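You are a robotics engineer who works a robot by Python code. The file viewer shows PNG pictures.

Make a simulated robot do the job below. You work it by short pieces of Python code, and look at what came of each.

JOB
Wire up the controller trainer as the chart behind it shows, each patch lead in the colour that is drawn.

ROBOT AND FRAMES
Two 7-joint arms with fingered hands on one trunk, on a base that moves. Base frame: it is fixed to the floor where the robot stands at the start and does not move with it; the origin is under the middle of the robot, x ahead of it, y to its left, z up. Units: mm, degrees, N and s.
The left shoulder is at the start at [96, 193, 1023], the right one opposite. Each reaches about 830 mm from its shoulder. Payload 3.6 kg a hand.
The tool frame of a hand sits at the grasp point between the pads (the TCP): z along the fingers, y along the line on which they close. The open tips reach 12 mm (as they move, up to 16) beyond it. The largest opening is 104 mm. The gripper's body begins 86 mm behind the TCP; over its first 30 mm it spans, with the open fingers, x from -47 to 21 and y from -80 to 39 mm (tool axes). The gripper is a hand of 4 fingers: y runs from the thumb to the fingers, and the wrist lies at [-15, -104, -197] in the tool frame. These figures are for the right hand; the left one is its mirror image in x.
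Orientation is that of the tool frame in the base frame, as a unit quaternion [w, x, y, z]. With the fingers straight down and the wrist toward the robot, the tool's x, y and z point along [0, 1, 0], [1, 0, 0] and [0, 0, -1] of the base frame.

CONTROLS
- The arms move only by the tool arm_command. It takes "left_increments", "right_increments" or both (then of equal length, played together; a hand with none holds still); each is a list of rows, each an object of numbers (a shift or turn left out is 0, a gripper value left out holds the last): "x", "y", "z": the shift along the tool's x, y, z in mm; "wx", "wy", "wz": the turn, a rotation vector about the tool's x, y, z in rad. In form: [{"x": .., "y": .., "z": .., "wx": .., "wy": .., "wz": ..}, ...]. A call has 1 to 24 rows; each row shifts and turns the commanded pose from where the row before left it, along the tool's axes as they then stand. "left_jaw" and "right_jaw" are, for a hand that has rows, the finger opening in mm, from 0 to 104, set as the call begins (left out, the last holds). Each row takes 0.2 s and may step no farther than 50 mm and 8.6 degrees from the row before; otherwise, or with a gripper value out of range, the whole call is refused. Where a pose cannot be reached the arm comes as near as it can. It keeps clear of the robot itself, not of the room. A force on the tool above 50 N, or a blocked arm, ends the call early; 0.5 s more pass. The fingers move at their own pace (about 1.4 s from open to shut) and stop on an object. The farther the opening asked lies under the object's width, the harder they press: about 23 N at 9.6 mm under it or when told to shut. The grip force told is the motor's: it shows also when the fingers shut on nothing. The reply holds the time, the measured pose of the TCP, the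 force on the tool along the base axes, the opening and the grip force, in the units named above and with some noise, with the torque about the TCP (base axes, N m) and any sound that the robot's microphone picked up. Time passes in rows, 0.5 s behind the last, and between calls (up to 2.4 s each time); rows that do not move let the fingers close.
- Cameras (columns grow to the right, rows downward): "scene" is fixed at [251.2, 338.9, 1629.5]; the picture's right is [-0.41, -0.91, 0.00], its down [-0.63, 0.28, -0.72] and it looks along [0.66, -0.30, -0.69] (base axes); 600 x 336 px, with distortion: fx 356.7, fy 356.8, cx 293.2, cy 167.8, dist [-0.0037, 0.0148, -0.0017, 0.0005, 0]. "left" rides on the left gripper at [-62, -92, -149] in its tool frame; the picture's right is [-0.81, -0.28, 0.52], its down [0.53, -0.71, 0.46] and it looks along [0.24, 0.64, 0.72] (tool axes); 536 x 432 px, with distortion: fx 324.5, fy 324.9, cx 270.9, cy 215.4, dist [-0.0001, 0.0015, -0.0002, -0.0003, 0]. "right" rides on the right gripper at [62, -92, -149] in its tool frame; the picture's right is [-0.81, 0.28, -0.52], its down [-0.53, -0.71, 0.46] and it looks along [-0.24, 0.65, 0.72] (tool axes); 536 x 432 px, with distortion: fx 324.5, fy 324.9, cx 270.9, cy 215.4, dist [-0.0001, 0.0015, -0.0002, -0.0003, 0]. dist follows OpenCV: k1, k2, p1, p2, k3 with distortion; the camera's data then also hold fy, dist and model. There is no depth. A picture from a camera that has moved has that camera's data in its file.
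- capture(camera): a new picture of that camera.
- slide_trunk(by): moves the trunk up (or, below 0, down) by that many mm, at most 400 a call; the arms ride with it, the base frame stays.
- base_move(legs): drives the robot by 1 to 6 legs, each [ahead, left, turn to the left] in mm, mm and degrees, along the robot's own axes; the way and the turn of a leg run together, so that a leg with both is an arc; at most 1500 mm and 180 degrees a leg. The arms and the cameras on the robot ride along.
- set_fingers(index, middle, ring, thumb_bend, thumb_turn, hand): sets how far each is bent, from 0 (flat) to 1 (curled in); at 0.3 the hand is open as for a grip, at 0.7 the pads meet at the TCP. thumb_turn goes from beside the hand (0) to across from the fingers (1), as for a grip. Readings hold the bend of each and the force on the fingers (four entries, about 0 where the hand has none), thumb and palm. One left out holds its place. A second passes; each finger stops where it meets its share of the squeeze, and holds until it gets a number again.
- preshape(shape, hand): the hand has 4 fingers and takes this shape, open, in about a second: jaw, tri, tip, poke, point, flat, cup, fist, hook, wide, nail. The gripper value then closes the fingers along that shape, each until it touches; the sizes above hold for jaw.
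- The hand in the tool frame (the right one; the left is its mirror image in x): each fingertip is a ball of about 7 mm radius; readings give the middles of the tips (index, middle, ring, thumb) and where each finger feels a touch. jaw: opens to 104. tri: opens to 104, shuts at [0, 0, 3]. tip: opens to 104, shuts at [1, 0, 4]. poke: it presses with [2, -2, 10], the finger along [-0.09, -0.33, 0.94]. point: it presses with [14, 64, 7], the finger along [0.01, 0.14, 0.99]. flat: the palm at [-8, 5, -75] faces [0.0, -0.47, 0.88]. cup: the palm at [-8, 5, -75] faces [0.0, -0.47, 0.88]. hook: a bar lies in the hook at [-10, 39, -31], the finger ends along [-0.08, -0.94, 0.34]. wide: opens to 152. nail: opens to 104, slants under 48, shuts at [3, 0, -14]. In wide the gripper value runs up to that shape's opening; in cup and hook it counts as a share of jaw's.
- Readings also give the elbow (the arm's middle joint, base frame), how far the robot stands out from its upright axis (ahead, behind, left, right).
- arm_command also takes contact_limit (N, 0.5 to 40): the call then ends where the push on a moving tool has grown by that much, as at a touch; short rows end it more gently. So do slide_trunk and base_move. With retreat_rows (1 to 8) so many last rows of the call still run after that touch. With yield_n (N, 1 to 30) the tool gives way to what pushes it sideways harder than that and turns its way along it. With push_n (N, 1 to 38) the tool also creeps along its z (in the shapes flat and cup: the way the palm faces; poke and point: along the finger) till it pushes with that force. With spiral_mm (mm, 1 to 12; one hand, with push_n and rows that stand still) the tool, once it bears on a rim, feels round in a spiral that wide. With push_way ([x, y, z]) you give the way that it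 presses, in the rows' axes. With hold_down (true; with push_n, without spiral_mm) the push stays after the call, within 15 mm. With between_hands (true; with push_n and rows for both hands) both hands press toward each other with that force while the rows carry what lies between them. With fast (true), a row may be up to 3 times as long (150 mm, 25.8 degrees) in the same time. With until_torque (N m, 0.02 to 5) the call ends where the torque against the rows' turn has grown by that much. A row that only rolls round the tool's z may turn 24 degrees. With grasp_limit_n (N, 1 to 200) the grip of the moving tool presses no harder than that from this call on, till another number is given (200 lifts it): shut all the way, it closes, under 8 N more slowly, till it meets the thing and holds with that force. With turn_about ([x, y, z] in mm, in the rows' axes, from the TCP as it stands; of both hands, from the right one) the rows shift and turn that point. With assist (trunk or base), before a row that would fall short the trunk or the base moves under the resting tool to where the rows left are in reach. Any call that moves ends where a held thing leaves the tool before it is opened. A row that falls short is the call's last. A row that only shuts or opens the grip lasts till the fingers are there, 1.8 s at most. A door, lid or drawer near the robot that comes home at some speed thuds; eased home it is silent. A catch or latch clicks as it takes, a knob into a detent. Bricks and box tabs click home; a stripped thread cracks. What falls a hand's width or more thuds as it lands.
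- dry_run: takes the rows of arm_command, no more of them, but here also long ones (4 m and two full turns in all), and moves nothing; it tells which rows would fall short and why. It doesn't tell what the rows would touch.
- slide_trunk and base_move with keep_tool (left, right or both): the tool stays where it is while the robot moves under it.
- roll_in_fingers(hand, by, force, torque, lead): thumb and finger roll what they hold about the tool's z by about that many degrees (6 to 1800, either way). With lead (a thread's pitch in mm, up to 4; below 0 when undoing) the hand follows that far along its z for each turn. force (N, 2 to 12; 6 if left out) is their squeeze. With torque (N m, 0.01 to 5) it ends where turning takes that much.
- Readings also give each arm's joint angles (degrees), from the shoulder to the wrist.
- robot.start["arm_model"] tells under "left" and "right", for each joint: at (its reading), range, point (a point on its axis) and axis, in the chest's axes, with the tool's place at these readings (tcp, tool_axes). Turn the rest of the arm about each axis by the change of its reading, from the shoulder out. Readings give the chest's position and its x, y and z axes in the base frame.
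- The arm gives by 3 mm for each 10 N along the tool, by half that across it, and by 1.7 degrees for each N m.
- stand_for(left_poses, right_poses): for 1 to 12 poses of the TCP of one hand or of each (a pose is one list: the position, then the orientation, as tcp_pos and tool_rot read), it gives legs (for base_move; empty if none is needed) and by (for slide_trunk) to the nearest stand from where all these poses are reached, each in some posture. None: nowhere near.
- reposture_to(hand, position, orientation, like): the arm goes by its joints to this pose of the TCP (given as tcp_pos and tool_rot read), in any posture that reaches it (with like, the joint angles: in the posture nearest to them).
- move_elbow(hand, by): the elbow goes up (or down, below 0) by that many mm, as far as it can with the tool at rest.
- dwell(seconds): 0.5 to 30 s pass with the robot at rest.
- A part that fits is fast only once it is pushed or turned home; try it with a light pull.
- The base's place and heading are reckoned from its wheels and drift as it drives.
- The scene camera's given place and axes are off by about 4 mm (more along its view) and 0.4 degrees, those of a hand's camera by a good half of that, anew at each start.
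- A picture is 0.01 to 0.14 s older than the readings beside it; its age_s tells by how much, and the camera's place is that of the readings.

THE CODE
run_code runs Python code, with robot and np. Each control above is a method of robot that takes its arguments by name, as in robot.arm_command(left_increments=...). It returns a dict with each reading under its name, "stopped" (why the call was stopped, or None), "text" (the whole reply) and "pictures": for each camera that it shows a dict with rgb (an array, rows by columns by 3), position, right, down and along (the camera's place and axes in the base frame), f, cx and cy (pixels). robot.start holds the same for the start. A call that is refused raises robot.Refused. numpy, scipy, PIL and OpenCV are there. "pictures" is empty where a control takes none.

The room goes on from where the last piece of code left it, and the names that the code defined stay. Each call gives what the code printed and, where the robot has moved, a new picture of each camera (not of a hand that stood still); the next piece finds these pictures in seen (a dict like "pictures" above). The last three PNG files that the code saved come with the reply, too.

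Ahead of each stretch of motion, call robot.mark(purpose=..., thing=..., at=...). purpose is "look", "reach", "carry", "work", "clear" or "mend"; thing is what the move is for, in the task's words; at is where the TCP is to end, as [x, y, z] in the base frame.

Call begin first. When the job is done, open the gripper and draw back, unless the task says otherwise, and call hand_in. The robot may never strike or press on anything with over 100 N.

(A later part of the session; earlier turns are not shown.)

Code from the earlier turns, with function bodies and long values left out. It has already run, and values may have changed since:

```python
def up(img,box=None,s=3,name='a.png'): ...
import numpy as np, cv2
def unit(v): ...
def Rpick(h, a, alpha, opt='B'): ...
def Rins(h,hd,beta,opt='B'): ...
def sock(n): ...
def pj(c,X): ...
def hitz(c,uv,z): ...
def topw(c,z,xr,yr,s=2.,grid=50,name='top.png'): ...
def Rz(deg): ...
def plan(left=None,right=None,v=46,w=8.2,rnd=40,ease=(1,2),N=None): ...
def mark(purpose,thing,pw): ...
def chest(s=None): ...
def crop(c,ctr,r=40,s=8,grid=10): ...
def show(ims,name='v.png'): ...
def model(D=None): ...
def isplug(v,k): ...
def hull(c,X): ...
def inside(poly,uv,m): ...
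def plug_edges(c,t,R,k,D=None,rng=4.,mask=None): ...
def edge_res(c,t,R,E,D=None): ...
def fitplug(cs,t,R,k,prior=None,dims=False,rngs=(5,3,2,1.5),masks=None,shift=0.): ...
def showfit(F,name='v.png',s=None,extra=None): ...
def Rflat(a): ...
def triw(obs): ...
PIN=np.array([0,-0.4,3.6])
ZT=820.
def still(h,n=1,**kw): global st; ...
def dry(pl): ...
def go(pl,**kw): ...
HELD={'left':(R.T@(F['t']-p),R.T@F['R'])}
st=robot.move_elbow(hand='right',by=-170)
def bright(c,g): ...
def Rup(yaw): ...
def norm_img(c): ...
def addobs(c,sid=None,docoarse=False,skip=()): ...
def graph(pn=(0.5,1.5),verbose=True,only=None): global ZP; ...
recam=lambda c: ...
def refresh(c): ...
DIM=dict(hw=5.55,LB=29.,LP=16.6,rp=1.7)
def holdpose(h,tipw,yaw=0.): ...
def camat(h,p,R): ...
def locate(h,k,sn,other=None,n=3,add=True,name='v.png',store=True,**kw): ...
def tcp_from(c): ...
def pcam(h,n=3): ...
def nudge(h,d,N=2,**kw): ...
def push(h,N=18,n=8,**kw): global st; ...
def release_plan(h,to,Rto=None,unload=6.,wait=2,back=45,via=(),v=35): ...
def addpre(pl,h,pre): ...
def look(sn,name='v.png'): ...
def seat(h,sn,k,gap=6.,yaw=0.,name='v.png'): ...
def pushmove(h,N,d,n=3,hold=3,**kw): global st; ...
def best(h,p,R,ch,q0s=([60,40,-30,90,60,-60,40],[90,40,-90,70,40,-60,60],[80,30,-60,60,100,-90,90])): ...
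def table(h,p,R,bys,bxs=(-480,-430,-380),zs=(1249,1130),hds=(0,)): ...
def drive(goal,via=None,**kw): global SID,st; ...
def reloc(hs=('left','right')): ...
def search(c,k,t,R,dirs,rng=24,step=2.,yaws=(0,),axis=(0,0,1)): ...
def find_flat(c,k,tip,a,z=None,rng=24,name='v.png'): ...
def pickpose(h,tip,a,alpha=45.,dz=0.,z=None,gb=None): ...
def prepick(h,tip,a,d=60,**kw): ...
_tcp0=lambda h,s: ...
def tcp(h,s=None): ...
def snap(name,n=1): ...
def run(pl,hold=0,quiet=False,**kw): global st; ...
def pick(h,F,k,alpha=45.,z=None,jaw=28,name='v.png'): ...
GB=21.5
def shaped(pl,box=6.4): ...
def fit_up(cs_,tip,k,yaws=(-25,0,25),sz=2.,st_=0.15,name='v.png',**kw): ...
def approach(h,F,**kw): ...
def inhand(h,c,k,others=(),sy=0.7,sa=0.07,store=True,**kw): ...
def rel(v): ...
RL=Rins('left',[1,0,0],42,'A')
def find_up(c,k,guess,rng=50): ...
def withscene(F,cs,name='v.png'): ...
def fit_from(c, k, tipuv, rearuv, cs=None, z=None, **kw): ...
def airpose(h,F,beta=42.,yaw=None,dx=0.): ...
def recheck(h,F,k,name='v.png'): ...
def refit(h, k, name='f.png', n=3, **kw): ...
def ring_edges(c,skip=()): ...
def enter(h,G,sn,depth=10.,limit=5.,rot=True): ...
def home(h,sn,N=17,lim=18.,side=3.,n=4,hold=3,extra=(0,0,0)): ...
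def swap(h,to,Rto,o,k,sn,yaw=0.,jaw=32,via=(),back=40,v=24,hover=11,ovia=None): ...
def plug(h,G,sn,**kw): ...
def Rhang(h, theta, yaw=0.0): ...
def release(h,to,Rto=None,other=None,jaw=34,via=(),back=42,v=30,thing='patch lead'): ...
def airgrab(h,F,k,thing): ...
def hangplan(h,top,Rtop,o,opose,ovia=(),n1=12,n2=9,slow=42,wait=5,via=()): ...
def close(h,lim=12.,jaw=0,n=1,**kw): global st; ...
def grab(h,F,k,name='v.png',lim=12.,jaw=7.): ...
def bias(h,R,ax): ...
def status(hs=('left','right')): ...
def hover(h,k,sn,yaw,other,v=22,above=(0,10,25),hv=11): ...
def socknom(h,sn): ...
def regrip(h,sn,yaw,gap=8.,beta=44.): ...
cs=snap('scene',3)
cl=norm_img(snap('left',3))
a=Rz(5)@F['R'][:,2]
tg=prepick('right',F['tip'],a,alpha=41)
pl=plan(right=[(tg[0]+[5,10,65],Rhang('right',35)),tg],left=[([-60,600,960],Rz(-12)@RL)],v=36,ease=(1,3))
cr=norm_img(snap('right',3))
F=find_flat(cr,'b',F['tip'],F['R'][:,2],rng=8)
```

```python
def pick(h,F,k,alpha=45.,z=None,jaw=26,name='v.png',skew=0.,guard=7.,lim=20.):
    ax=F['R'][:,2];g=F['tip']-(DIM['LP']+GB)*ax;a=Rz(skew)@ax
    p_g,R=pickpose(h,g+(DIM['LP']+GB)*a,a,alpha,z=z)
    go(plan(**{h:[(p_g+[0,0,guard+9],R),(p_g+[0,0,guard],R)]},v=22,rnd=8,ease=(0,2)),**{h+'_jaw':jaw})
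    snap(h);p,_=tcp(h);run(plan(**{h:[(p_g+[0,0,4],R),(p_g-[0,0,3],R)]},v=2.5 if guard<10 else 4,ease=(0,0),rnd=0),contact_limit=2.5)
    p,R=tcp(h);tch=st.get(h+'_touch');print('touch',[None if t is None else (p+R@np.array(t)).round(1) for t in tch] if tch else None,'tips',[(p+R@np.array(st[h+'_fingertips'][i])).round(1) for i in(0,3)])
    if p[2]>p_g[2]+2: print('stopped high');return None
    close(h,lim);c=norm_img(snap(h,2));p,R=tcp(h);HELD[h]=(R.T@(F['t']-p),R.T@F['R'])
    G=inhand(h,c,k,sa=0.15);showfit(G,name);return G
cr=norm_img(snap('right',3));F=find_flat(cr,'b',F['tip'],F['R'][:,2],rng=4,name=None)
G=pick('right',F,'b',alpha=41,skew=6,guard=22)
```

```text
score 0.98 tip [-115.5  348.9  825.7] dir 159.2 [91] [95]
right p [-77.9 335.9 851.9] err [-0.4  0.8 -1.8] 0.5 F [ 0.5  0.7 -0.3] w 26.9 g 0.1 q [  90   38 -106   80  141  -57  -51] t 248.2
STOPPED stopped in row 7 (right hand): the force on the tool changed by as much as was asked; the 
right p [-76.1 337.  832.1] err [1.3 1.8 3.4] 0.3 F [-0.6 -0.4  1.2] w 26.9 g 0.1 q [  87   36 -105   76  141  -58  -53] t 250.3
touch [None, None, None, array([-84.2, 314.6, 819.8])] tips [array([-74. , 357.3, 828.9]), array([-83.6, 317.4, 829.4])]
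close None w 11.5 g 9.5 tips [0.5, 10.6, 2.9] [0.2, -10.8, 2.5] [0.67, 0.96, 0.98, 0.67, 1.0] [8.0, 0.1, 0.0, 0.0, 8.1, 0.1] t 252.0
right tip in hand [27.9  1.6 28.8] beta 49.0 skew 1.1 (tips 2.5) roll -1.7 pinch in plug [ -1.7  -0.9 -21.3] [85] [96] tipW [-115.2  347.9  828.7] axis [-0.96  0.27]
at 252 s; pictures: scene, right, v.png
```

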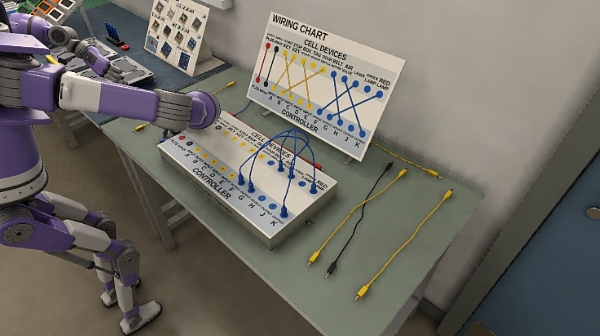

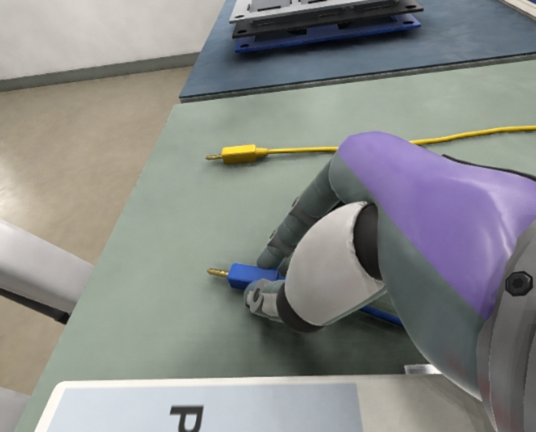

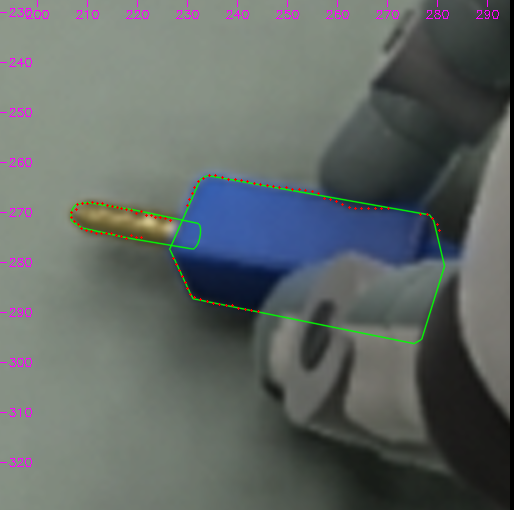

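```python
top=[-110,400,1256]
pl=hangplan('right',top,Rpick('right',[-1,0,0],43,'A'),'left',([-88,440,870],RL),n1=14)
mark('carry','blue lead',top);go(pl,left_jaw=48);status(['right'])
```

```text
max row cost 0.78
left p [-88.  439.4 869.5] err [-0.  -0.6 -0.5] 0.2 F [-0.7 -0.6  0.2] w 46.2 g 0.1 q [ 14  32 -35 133  22 -53 -55] t 257.1
right p [-110.1  402.  1255.3] err [-0.1  2.  -0.7] 0.6 F [ 0.9  0.4 -0.3] w 10.5 g 9.1 q [118  31 -74  90 147 -87  -6] t 257.1
right w 10.5 g 9.1 [1.2, 12.0, 4.1] [0.5, -10.5, 2.3] touch [[1.3, 7.4, 2.7], [-0.2, -4.5, 3.1]]
at 257 s; pictures: scene, right, left
```

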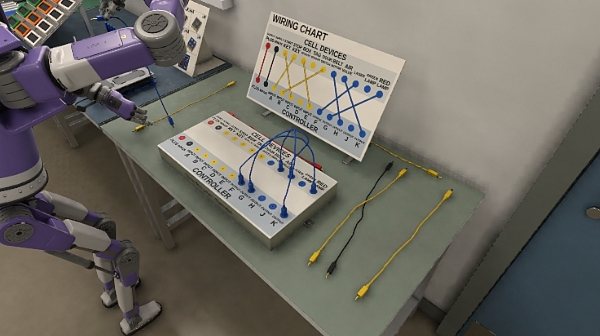

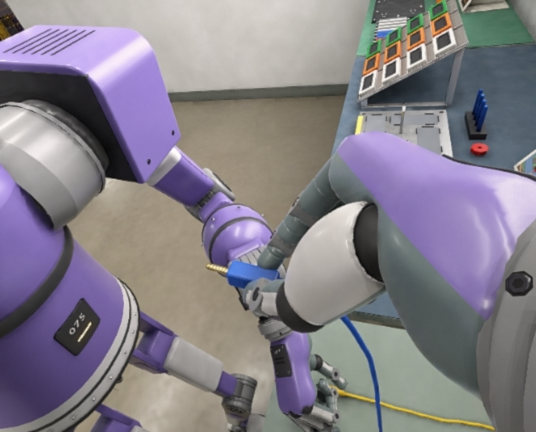

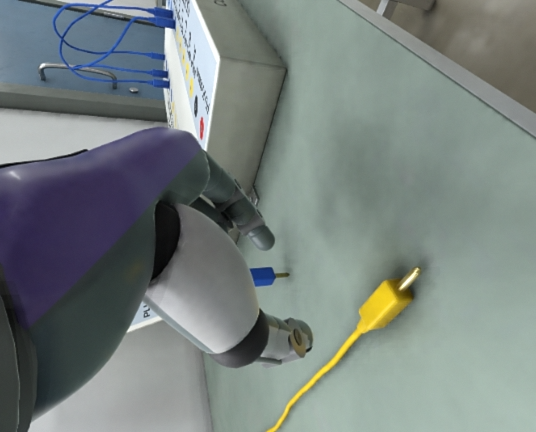

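```python
def airgrab(h,F,k,thing,lim=9.,beta=42.):
    ax=F['R'][:,2];p_g,R=airpose(h,F,beta);p_g=p_g+bias(h,R,ax);mark('reach',thing,p_g)
    p,_=tcp(h);hd=unit(np.r_[R[:2,2],0]);lat=(p-p_g)-hd*((p-p_g)@hd)
    go(plan(**{h:[(p_g-30*hd+0.1*lat,R),(p_g,R)]},v=20,rnd=20,ease=(1,4)),hold=1,**{h+'_jaw':42})
    G=recheck(h,F,k,name='r.png');p,R=tcp(h);d=G['d']+bias(h,R,G['R'][:,2]);dt=np.array([d@unit(np.cross(R[:,1],ax)),d@R[:,1],d@ax]);print('off',dt.round(1))
    if abs(dt[0])>1.8 or abs(dt[1])>1.8 or abs(dt[2])>3:
        go(plan(**{h:[(p+d,R)]},N=2,ease=(0,0)),quiet=True,hold=1);snap(h);p,R=tcp(h);print('now off',(G['t']-GB*G['R'][:,2]-(p+R@PIN)+bias(h,R,G['R'][:,2])).round(1))
    return grab(h,G,k,lim=lim,jaw=0)
cl=norm_img(snap('left',3));cs=snap('scene',3)
t0=hitz(cl,(290,274.5),ZT+0.3);F=fit_up([cl],t0,'b',name=None,rngs=(6,4,3,2,1.5));withscene(F,cs,'f.png')
assert F['n'][0]>30
G=airgrab('left',F,'b','hanging plug of the last blue lead')
```

```text
tip [-19.4 390.9 820.5] axis [ 0.09 -0.04] yaw -0 [42] [43] 38.3
tip [-18.7 390.4 820.4] axis [ 0.11 -0.05] yaw 0 [42] [43] 38.9
tip [-18.6 390.2 820.2] axis [ 0.09 -0.05] yaw 2 [42] [42] 38.6
left p [-26.2 392.  859.8] err [ 0.2 -1.  -0.7] 0.4 F [-0.   1.1  0.5] w 41.2 g 0.1 q [ 22  22 -39 120  19 -46 -60] t 259.5
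tip [-19.1 390.9 820.7] axis [ 0.1  -0.06] yaw 1 [93, 42] [93, 42] want-have [-0.5 -0.2  0.8]
off [-1.4 -0.8 -0.8]
close None w 6.6 g 8.6 tips [-1.0, 8.6, 3.7] [0.3, -11.9, 3.6] [0.67, 0.96, 0.98, 0.66, 1.0] [8.5, 0.1, 0.1, 0.1, 8.5, 0.0] t 264.4
left tip in hand [-24.6  -3.   31.3] beta 43.2 skew -2.7 (tips -0.0) roll -1.0 pinch in plug [ -1.2  -0.4 -20.1] [63] [64] tipW [-18.4 394.1 820.8] axis [ 0.08 -0.  ]
at 265 s; pictures: scene, left, f.png, r.png, v.png
```

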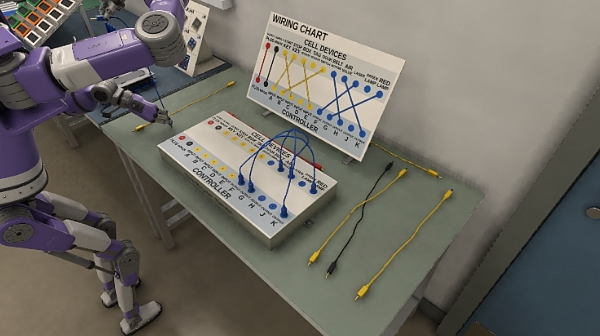

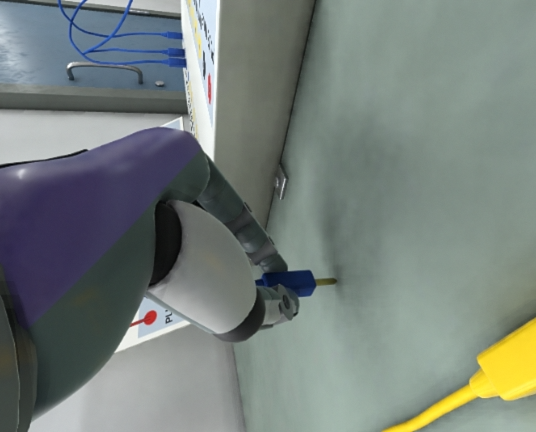

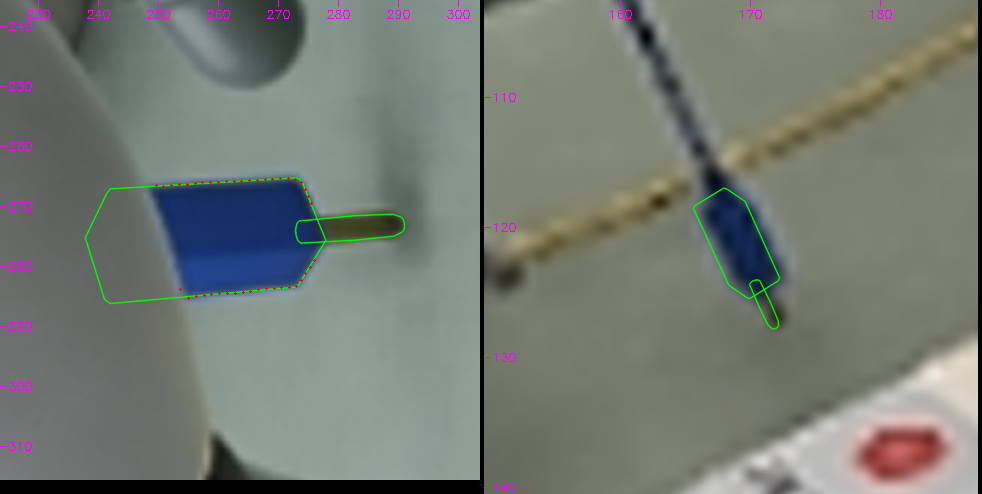

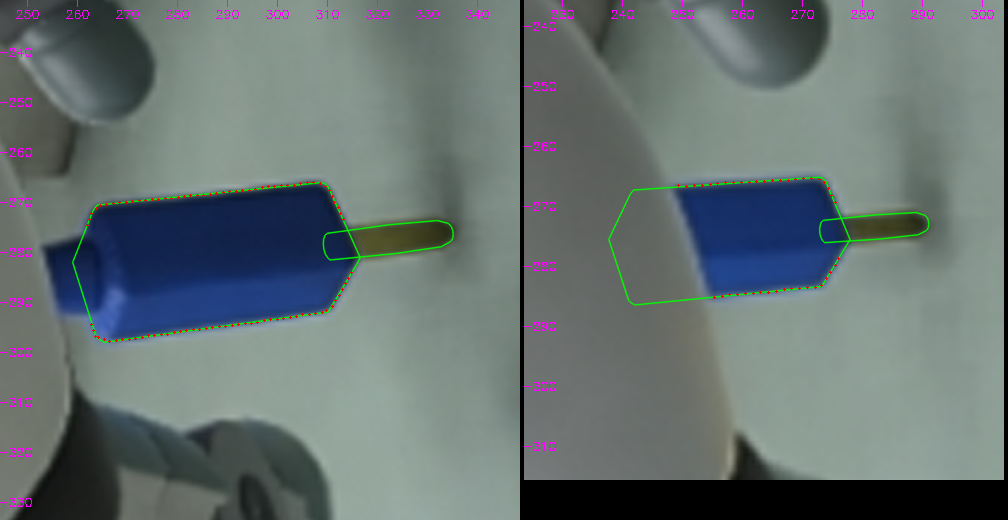

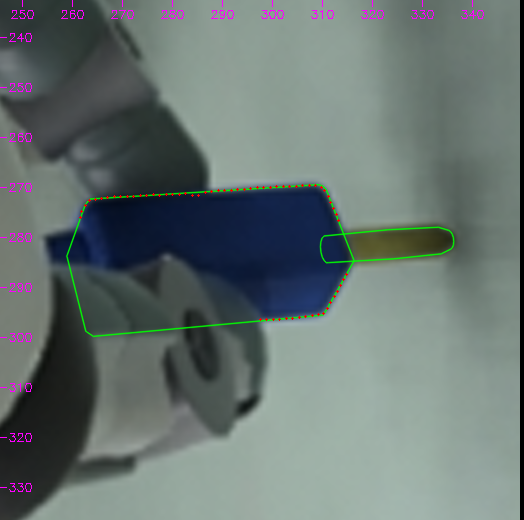

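```python
def carry(lrel=(560,110,955),rrel=(415,15,945),lyaw=-45,ryaw=-10,thing='lead to the trainer'):
    p,R=tcp('left');tl=holdpose('left',rel(lrel),yaw=lyaw);mark('carry',thing,tl[0])
    pl=plan(left=[(p+[20,10,75],Rz(-10)@RL),tl],right=[(rel([378,10,1238]),Rhang('right',85))],v=26,w=7.5,ease=(2,2));go(pl,quiet=True);status()
    if st['stopped'] or min(st['left_grasp_force'],st['right_grasp_force'])<2: return False
    refit('right',K,name=None)
    tr=holdpose('right',rel(rrel),yaw=ryaw)
    go(plan(right=[(rel([420,25,1120]),Rz(-5)@Rhang('right',88)),tr],v=32,ease=(1,3)));status()
    return not st['stopped']
K='b';ok=carry(thing='last blue lead to the trainer')
```

```text
left w 5.3 g 8.6 [-1.4, 9.3, 4.7] [0.0, -13.1, 3.0] touch [[-1.7, 4.8, 4.1], [0.5, -7.1, 3.1]]
right w 10.7 g 8.6 [1.2, 11.0, 3.0] [1.0, -10.4, 2.9] touch [[0.3, 6.6, 3.2], [0.7, -5.1, 3.1]]
right tip in hand [31.   2.  27.2] beta 55.7 skew 1.1 (tips 1.6) roll -0.9 pinch in plug [ -3.2  -0.9 -21.8] [90] [93] tipW [ -76.6  418.4 1199.4] axis [-0.27  0.02]
right p [-40.4 419.4 983.3] err [-0.4  0.  -2.7] 0.3 F [-0.4  0.7  0.7] w 10.8 g 9.2 q [  94   32 -108  139   -2  -77   22] t 271.3
left w 5.7 g 9.0 [-1.0, 8.9, 4.4] [-0.9, -13.0, 2.7] touch [[-1.4, 4.5, 3.4], [-1.0, -8.3, 2.4]]
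right w 10.8 g 9.2 [1.2, 11.0, 3.0] [1.0, -10.4, 2.9] touch [[1.4, 6.8, 3.0], [1.0, -5.1, 3.6]]
at 271 s; pictures: scene, right, left
```

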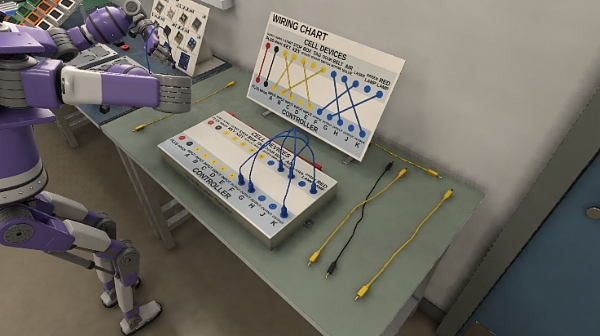

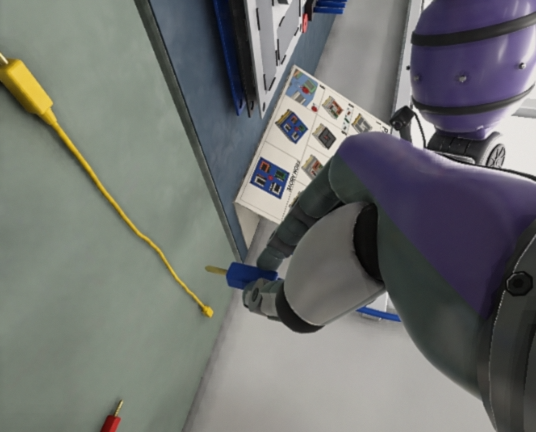

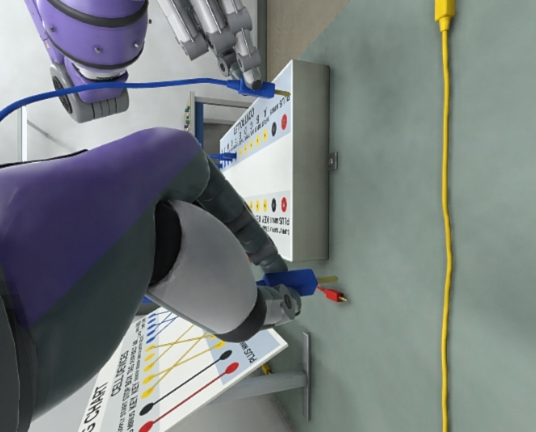

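```python
mark('carry','blue lead to BELT MOTOR socket',sock('T7')+[0,0,50])
drive([-528,-80,0]);reloc();status()
GL=refit('left','b',name=None)
G=hover('left','b','T7',-48,'right',above=(0,20,22))
```

```text
drive None [-520.3  -74.3   -0.1] t 276.2 []
left (10, array([-2.5,  4.9, -0.1,  1.4, -0.2,  6.2]), np.float64(0.11))
right (16, array([ 0.1,  3.3,  1.1, -1.5, -0. ,  5.4]), np.float64(0.18))
{7: array([1038.86,  138.11,  -70.51])} chi [1.1, 2.4]
base [-520.7  -72.6    0.2]
left w 7.9 g 9.4 [-0.6, 7.6, 4.5] [1.5, -12.9, 3.0] touch [[-0.9, 4.7, 2.7], [1.2, -7.8, 3.3]]
right w 9.7 g 9.0 [1.2, 11.0, 3.0] [0.8, -10.7, 3.0] touch [[1.3, 5.8, 3.2], [0.8, -6.0, 2.6]]
left tip in hand [-26.3  -5.7  27.2] beta 47.4 skew -4.6 (tips 2.5) roll 4.8 pinch in plug [  0.9   0.1 -19.1] [79] [84] tipW [ 32.3  46.3 956. ] axis [-0.03  0.07]
left p [ 56.3 -67.9 928.1] err [-0.3 -1.8 -1.1] 0.2 F [0.2 0.8 0.6] w 8.2 g 9.2 q [  70   15  -36   57   95  -81 -136] t 278.5
left tip in hand [-27.3  -4.2  29.7] beta 47.8 skew -3.0 (tips 0.8) roll 2.4 pinch in plug [ -1.2  -0.9 -20.8] [60, 44] [73, 48] tipW [ 60.  -68.  888.2] axis [-0.03 -0.01]
  rings 7 own ring seen True rms 0.19 socket shift [ 0.9  0.3 -0.2] tip-socket [-0.89 -2.34  8.31] tilt 1.6
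at 279 s; pictures: scene, right, left, v.png
```

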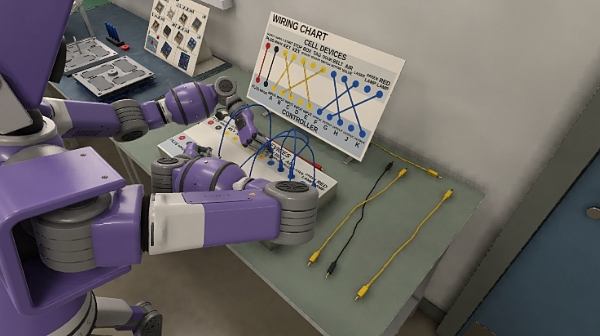

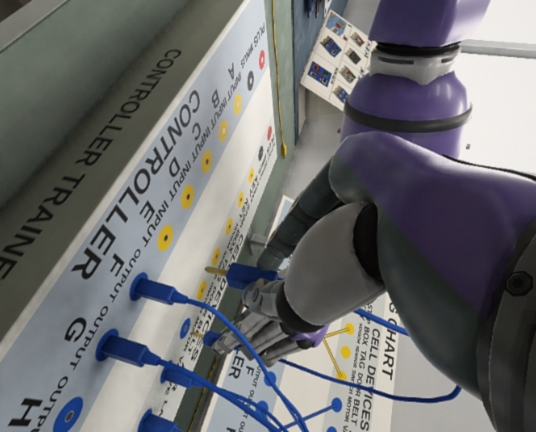

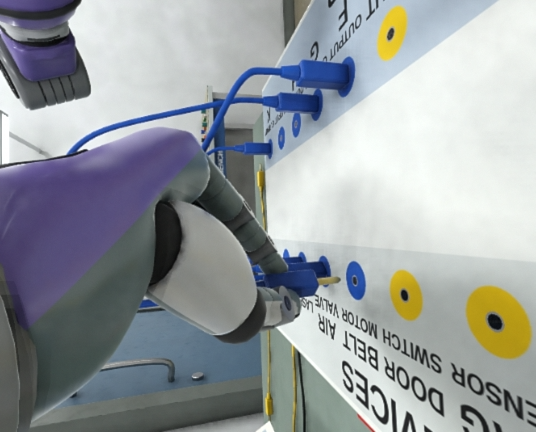

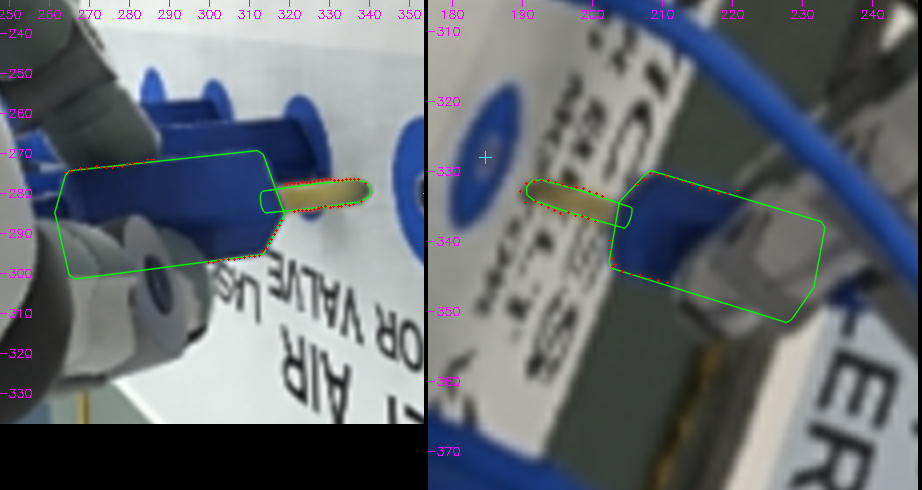

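```python
plug('left',G,'T7');status()
```

```text
tip now [ 0.5  1.2 -9.1] F [-0.7  0.2  2.4] w 7.3 8.4 [-0.9, 9.4, 4.6] [0.0, -13.1, 3.3] t 280.0
None ['heard: snap']
moved [  0.6  -0.4 -10.7] turn 0.5 F [-3.1 -0.9 15.2] T [-0.07  0.05  0.02] w 5.6 18.3 [-1.1, 10.3, 4.4] [0.9, -11.5, 2.3] t 281.8
left w 5.6 g 18.3 [-1.1, 10.3, 4.4] [0.9, -11.5, 2.3] touch [[-1.4, 6.5, 3.9], [0.3, -6.0, 1.9]]
right w 10.3 g 9.4 [1.2, 11.0, 3.0] [1.1, -11.0, 2.9] touch [[1.1, 6.2, 3.1], [1.1, -6.5, 3.2]]
at 282 s; pictures: scene, left, v.png
```

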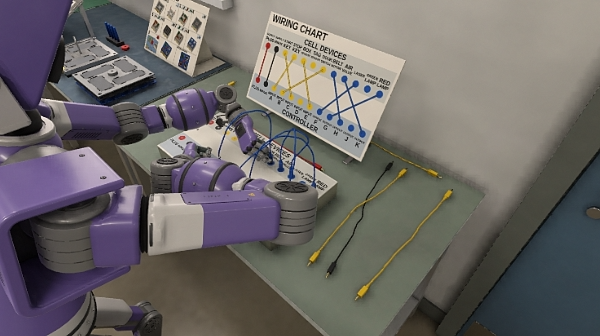

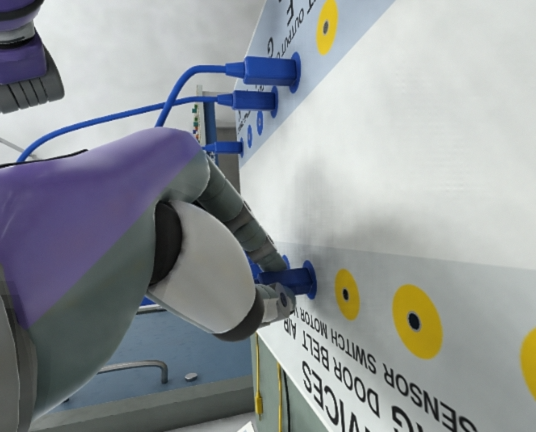

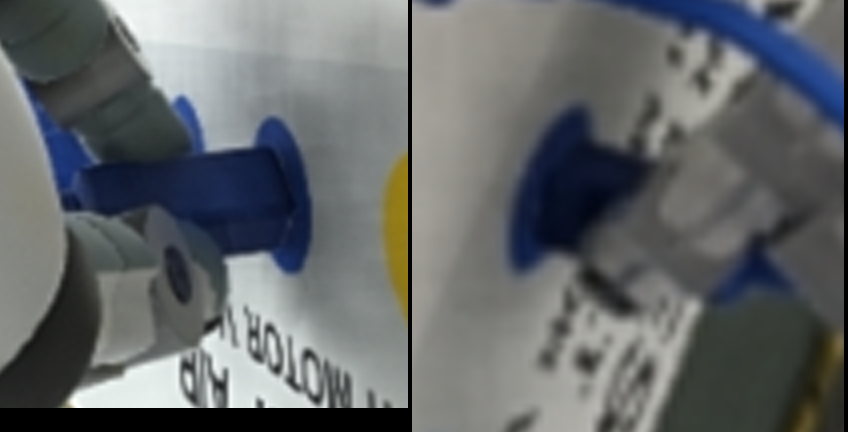

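```python
Rto=Rz(-45)@RL
print(pj(camat('left',np.array([48,0,935.]),Rto),[sock('B9')+[0,0,20],sock('B8')+[0,0,20]]))
G=swap('left',[48,0,935],Rto,'right','b','B9',ovia=lambda tg:[(tg[0]+[-36,8,28],tg[1]),(tg[0]+[-4,0,16],tg[1])],back=36)
```

```text
[[247.9  141.56]
 [262.95 131.51]]
right tip in hand [29.6  2.2 29.2] beta 53.3 skew 1.2 (tips 1.6) roll -0.2 pinch in plug [ -4.1  -1.4 -22. ] [85] [100] tipW [-109.6  -55.8  943.7] axis [ 0.04 -0.01]
left p [ 49.2  -0.8 933.7] err [ 1.2 -0.8 -1.3] 0.7 F [-0.2 -0.   0.3] w 31.9 g 0.0 q [  69   24  -36   66   92  -83 -129] t 284.4
right p [ -63.6 -153.7  931.4] err [ 2.1  1.6 -0.9] 0.2 F [-0.9  1.4 -0.9] w 10.3 g 8.3 q [  96   57 -113  128  -10  -34   19] t 284.4
right tip in hand [29.3  2.3 30.1] beta 52.9 skew 0.9 (tips 1.3) roll 0.4 pinch in plug [ -4.7  -1.7 -22.3] [84, 43] [91, 50] tipW [ -58.  -154.6  890.4] axis [ 0.01 -0.01]
  rings 13 own ring seen True rms 0.35 socket shift [ 0.3 -0.9 -1.1] tip-socket [ 1.66  0.28 11.45] tilt 0.6
at 285 s; pictures: scene, right, left, v.png
```

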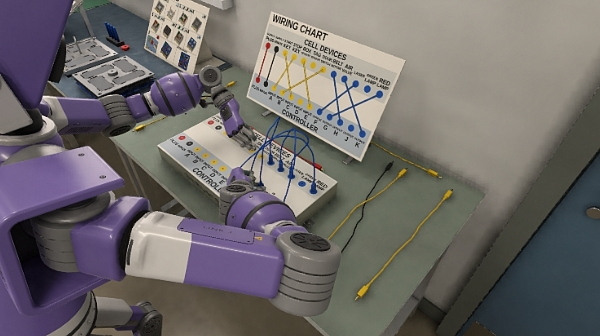

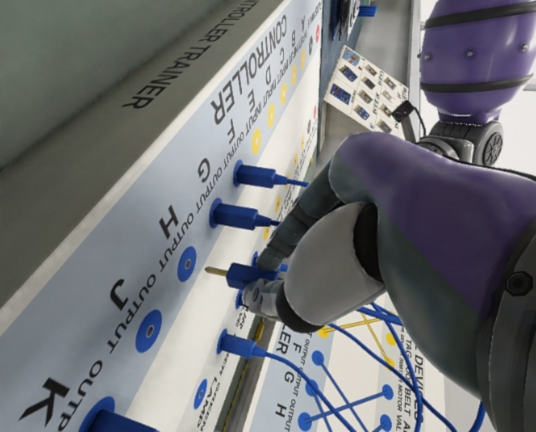

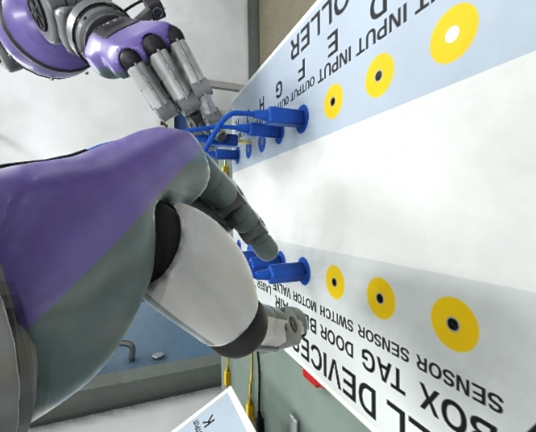

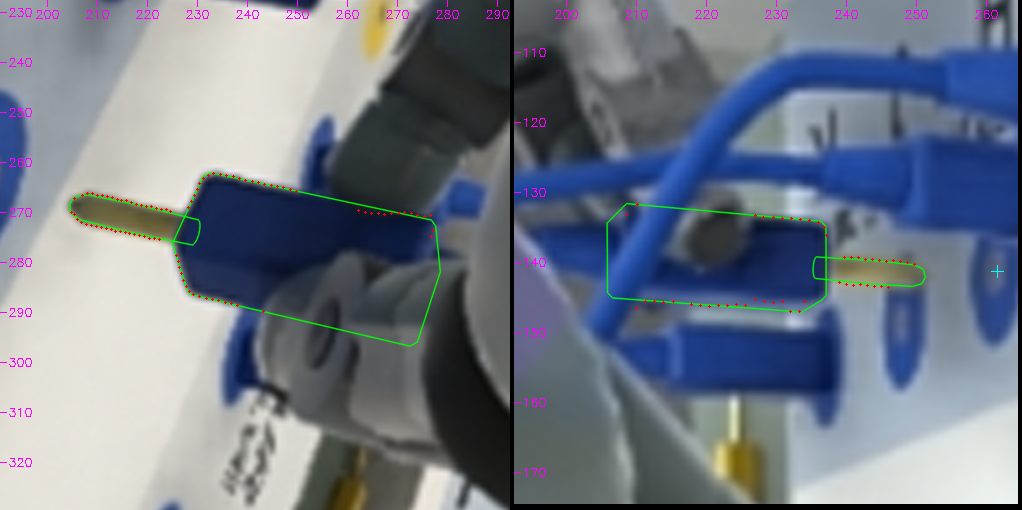

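```python
plug('right',G,'B9');status()
```

```text
tip now [ 0.3 -0.4 -9.7] F [-1.2  0.5  2.4] w 9.7 18.0 [1.2, 11.0, 3.0] [1.3, -10.4, 3.2] t 286.3
None ['heard: snap']
moved [ 1.  -1.1 -9.5] turn 0.6 F [-0.5  1.7 15.2] T [ 0.15 -0.03 -0.01] w 9.8 18.0 [3.1, 11.2, 3.8] [0.0, -8.3, 2.4] t 288.0
left w 31.9 g 0.0 [0.5, 24.6, 4.8] [-0.5, -23.8, 2.5] touch None
right w 9.8 g 18.0 [3.1, 11.2, 3.8] [0.0, -8.3, 2.4] touch [[3.0, 8.0, 3.6], [-0.4, -4.2, 1.7]]
at 288 s; pictures: scene, right, v.png
```

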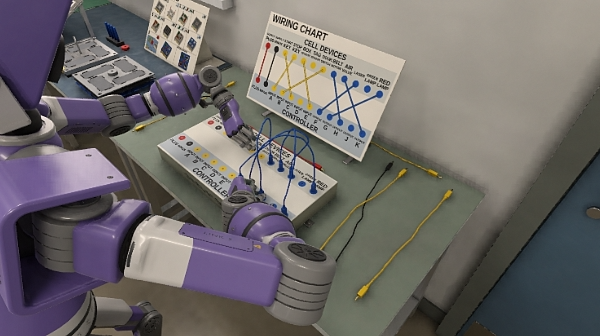

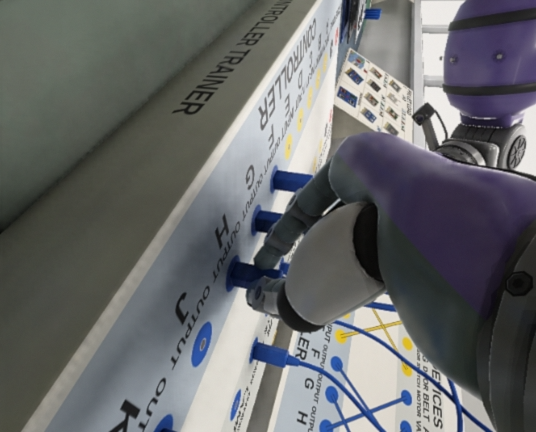

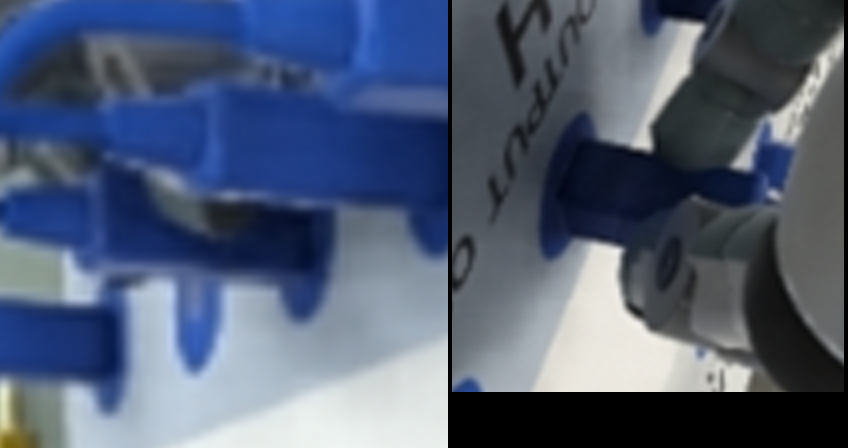

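```python
release('right',[-118,-135,938],Rins('right',[1,0,0],45,'A'),other=[([20,60,955],Rz(-40)@RL),([-30,150,975],Rz(-25)@RL)],thing='blue lead BELT MOTOR to H',back=40,jaw=30)
cs=snap('scene',3);up(cs['rgb'],(200,90,350,240),6,'s.png')
mark('reach','yellow lead at the left',[-100,470,880])
drive([-455,480,0],via=[[-525,60,0]]);reloc(('left',))
cr=norm_img(snap('right',3));F=find_flat(cr,'y',[-136,471],[-1,0,0],rng=14)
```

```text
left p [-30.5 146.1 975.6] err [-0.5 -3.9  0.6] 0.2 F [0.7 0.3 0.3] w 31.9 g 0.1 q [  44   52  -17  100  100  -73 -112] t 290.9
right p [-118.4 -135.4  937.1] err [-0.4 -0.4 -0.9] 0.7 F [-0.4 -0.3 -0.4] w 28.4 g 0.2 q [  98   56 -114  137    3  -40   15] t 290.9
drive None [-449.4  487.3   -0.8] t 296.9 []
left (8, array([ -4.6, -11.5,  -4.9,  -3. ,  -6.2,   2.8]), np.float64(0.25))
{8: array([1044.19,  136.98,  -70.66])} chi [5.7]
base [-453.5  481.4   -0.6]
score 0.98 tip [-136.8  471.8  825.7] dir 179.6 [115] [118]
at 297 s; pictures: scene, right, left, s.png, v.png
```

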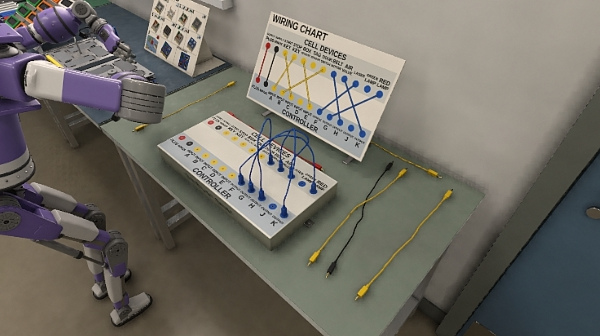

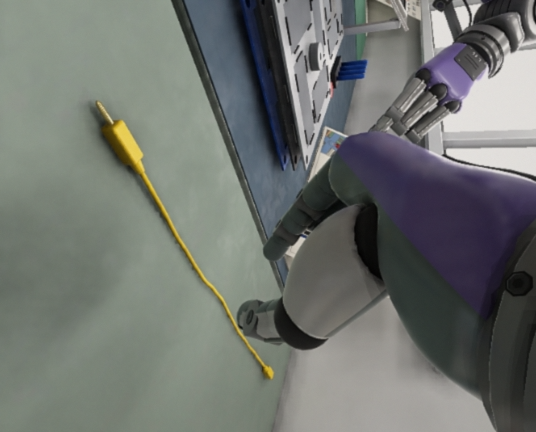

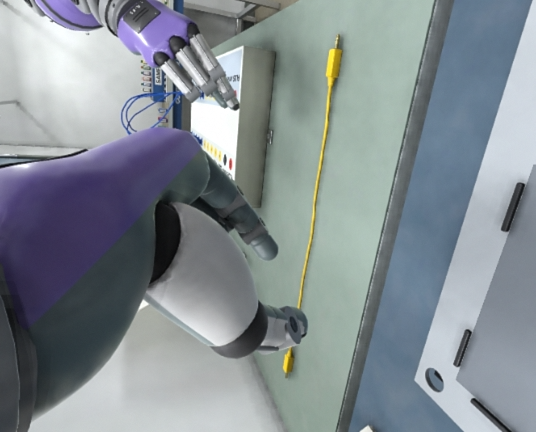

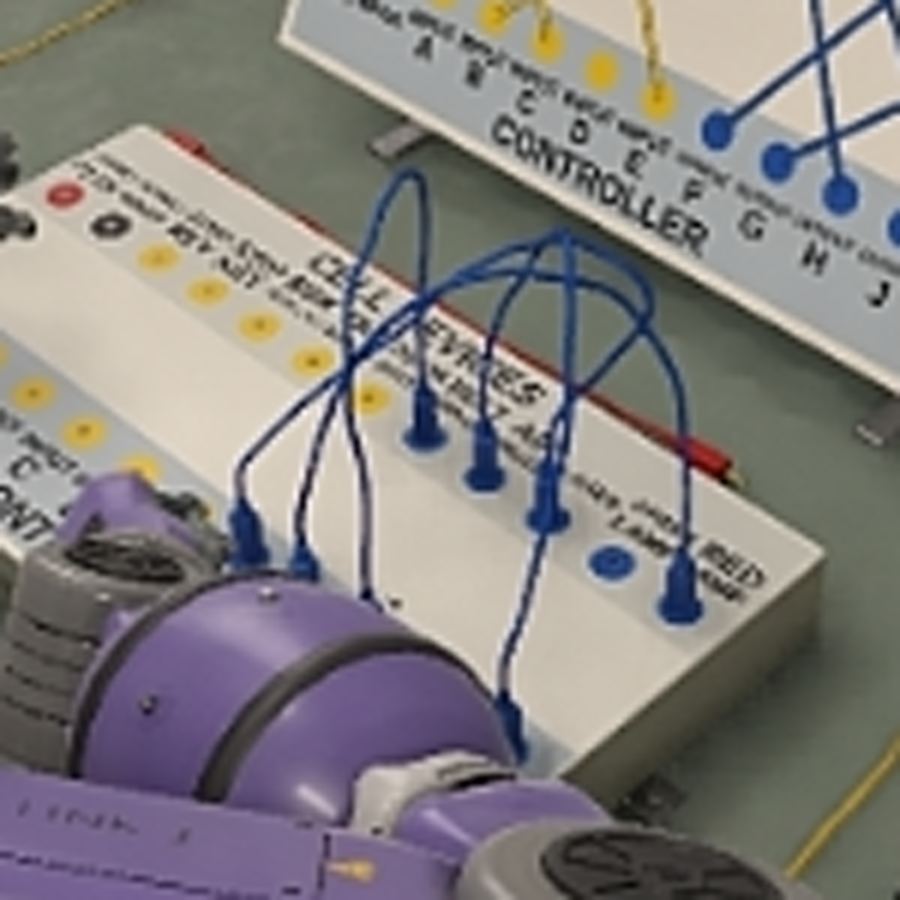

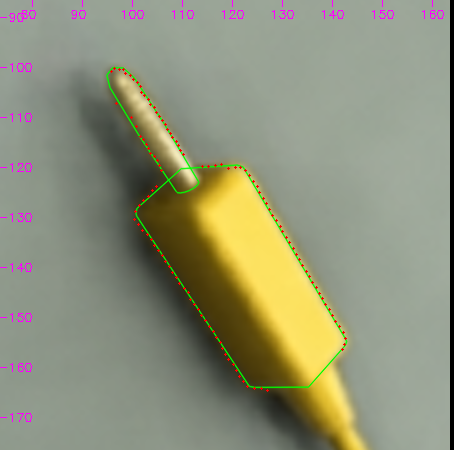

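```python
K='y';a=F['R'][:,2];tg=prepick('right',F['tip'],a,d=42,alpha=47)
pl=plan(right=[(tg[0]+[10,0,60],Rhang('right',35)),tg],left=[([-60,660,960],Rz(-12)@RL)],v=36,ease=(1,3))
mark('reach','near plug of the yellow lead',pickpose('right',F['tip'],a)[0])
go(pl,hold=1,right_jaw=36)
cr=norm_img(snap('right',3));F=find_flat(cr,'y',F['tip'],F['R'][:,2],rng=8,name='f.png')
assert F['n'][0]>60
G=pick('right',F,'y',alpha=47)
```

```text
left p [-59.8 658.1 959.6] err [ 0.2 -1.9 -0.4] 0.5 F [-0.3 -0.3 -0.4] w 31.9 g 0.0 q [ 12  62  -6 131  83 -49 -85] t 300.0
right p [-82.6 452.1 865.8] err [-1.5  1.1  1.1] 0.3 F [ 0.7  0.9 -0.5] w 33.8 g 0.1 q [  89   22 -103   61  142  -76  -54] t 300.0
score 0.99 tip [-138.5  471.4  825.6] dir 179.4 [94] [98]
right p [-96.8 472.3 838.3] err [ 0.9  1.  -0.2] 0.3 F [-0.7 -0.2 -0.3] w 26.4 g 0.2 q [  86   19 -103   59  140  -73  -54] t 301.0
STOPPED stopped in row 4 (right hand): the force on the tool changed by as much as was asked; the 
right p [-96.8 472.6 831.8] err [0.9 1.3 3.3] 0.6 F [-1.6  0.   1.3] w 27.3 g 0.0 q [  85   19 -103   59  140  -72  -54] t 302.5
touch [None, None, None, array([-101.7,  449.7,  819.5])] tips [array([-99.9, 492.5, 829.6]), array([-99.9, 451.8, 829.6])]
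close None w 5.1 g 8.7 tips [1.0, 9.5, 3.8] [-0.3, -11.1, 2.9] [0.66, 0.96, 0.98, 0.68, 1.0] [9.4, 0.1, 0.1, 0.0, 10.2, 0.0] t 304.0
right tip in hand [24.  -1.6 31.6] beta 41.6 skew -2.7 (tips 1.6) roll 0.3 pinch in plug [ -1.1  -0.9 -20.2] [74] [84] tipW [-137.4  469.5  827.7] axis [-1.   -0.03]
at 304 s; pictures: scene, right, left, f.png, v.png
```

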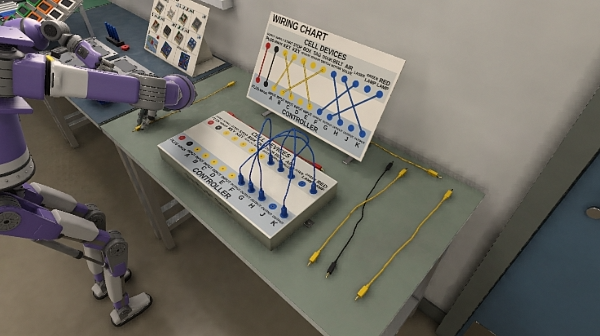

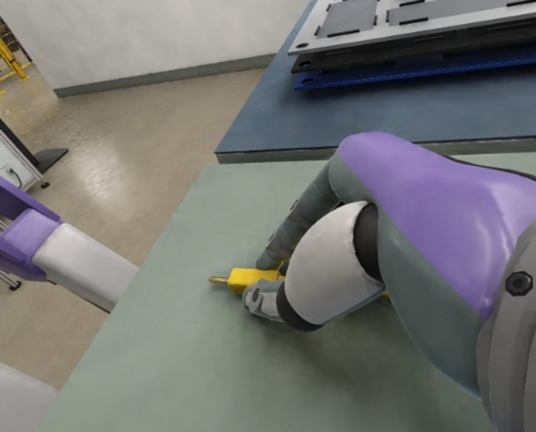

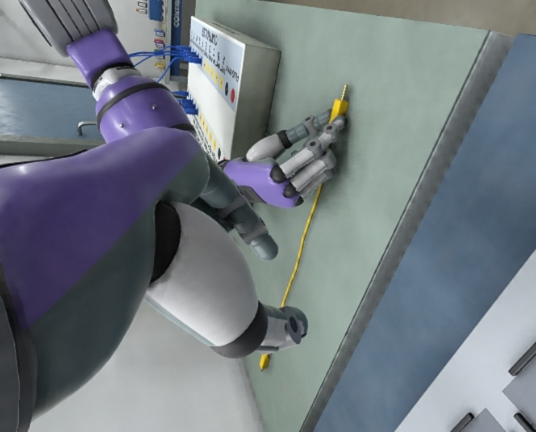

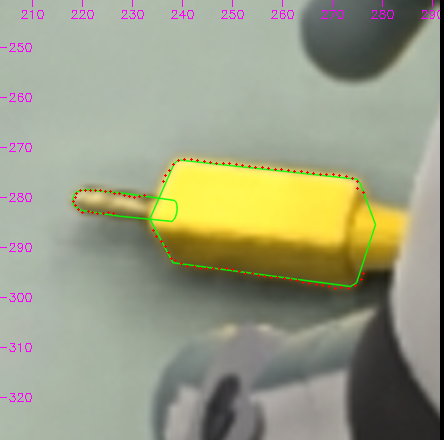

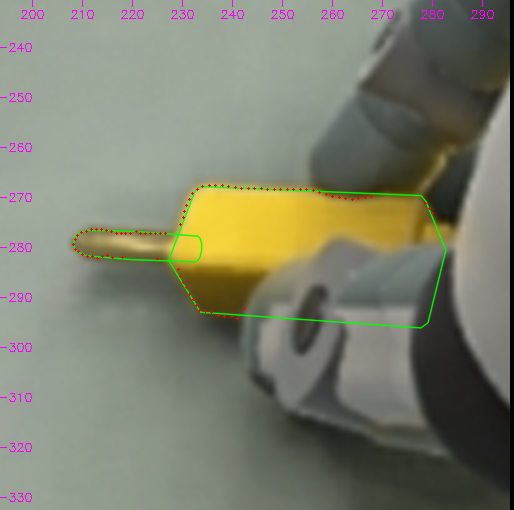

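```python
top=[-112,472,1256]
pl=hangplan('right',top,Rpick('right',[-1,0,0],46,'A'),'left',([-88,512,870],RL),n1=13)
mark('carry','yellow lead',top);go(pl,left_jaw=48);status(['right'])
```

```text
max row cost 0.84
left p [-88.  512.4 871.2] err [-0.   0.4  1.2] 0.1 F [ 0.8  0.2 -0.3] w 46.6 g 0.0 q [ 12  28 -31 132  24 -55 -61] t 308.9
right p [-111.4  474.  1256. ] err [0.6 2.  0. ] 0.3 F [-0.3 -0.4 -0.2] w 4.7 g 9.1 q [116  30 -74  87 148 -90  -6] t 308.9
right w 4.7 g 9.1 [1.0, 9.5, 3.8] [2.7, -11.8, 3.4] touch [[1.3, 6.1, 4.3], [2.1, -6.5, 3.1]]
at 309 s; pictures: scene, right, left
```

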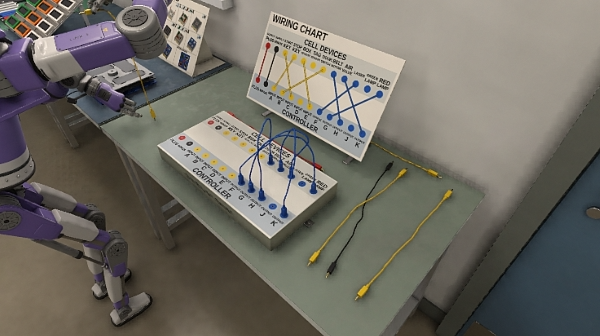

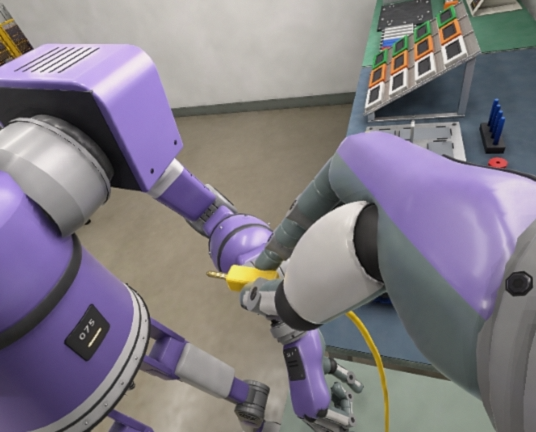

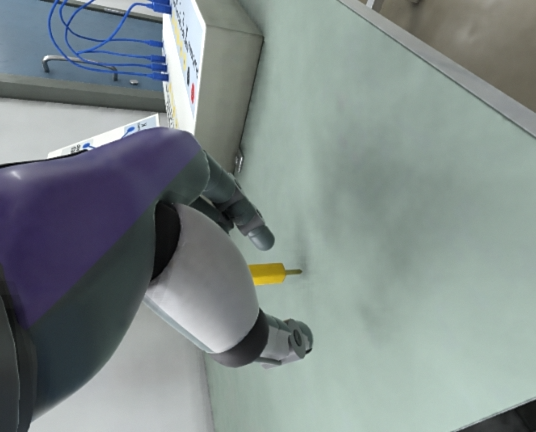

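```python
cl=norm_img(snap('left',3));cs=snap('scene',3)
t0=hitz(cl,(302,271),ZT+0.3);F=fit_up([cl],t0,'y',name=None,rngs=(6,4,3,2,1.5));withscene(F,cs,'f.png')
```

```text
tip [-31.6 474.2 821.1] axis [ 0.14 -0.08] yaw 6 [59] [59] 47.5
tip [-31.6 474.1 821.1] axis [ 0.14 -0.08] yaw 6 [59] [59] 47.6
tip [-31.7 474.2 821.2] axis [ 0.14 -0.08] yaw 6 [59] [59] 49.5
at 309 s; pictures: f.png
```

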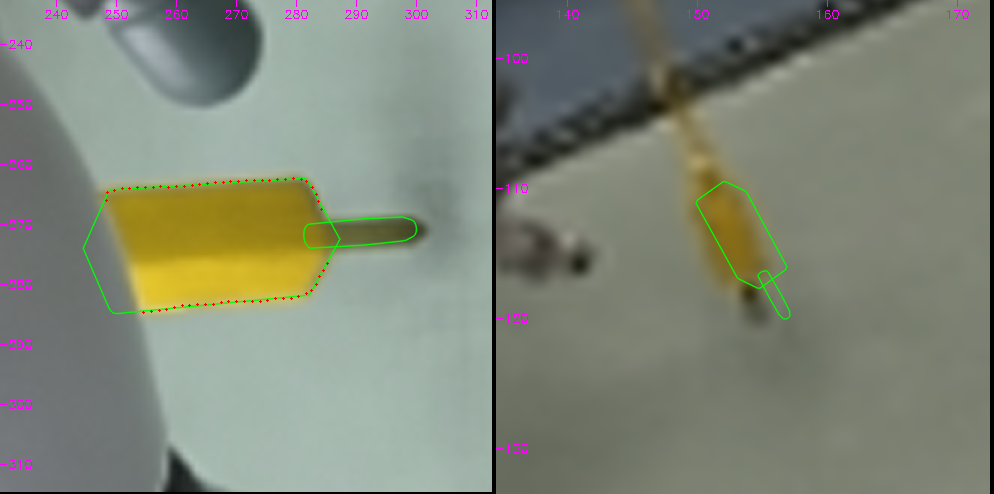

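```python
def isplug(v,k):
    r,g,b=v[...,0],v[...,1],v[...,2]
    if k=='b': return (b>1.45*r+6)&(b>1.25*g+3)
    if k=='y': return (r>1.55*b+12)&(g>1.3*b+8)
    if k=='r': return (r>1.6*g+10)&(r>1.6*b+10)
    if k=='k': return (v.max(-1)<85)&(g<r+6)
    if k=='pin': return (r>1.12*b+3)&(r>0.92*g)
cl=norm_img(snap('left',3));cs=snap('scene',4)
t0,e=triw([(cl,(302,271)),(cs,(154.6,120.2))]);print(t0,e)
F=fit_up([cl],t0,'y',name=None,sz=3,rngs=(4,3,2,1.5));withscene(F,cs,'f.png')
```

```text
[-38.38 478.65 822.49] [0.9, 0.9]
tip [-38.  478.7 823.8] axis [ 0.08 -0.02] yaw -5 [88] [89] 68.5
tip [-34.3 476.3 821.7] axis [ 0.08 -0.02] yaw 2 [88] [90] 66.7
tip [-34.7 476.6 821.9] axis [ 0.07 -0.02] yaw 3 [86] [87] 67.6
at 309 s; pictures: f.png
```

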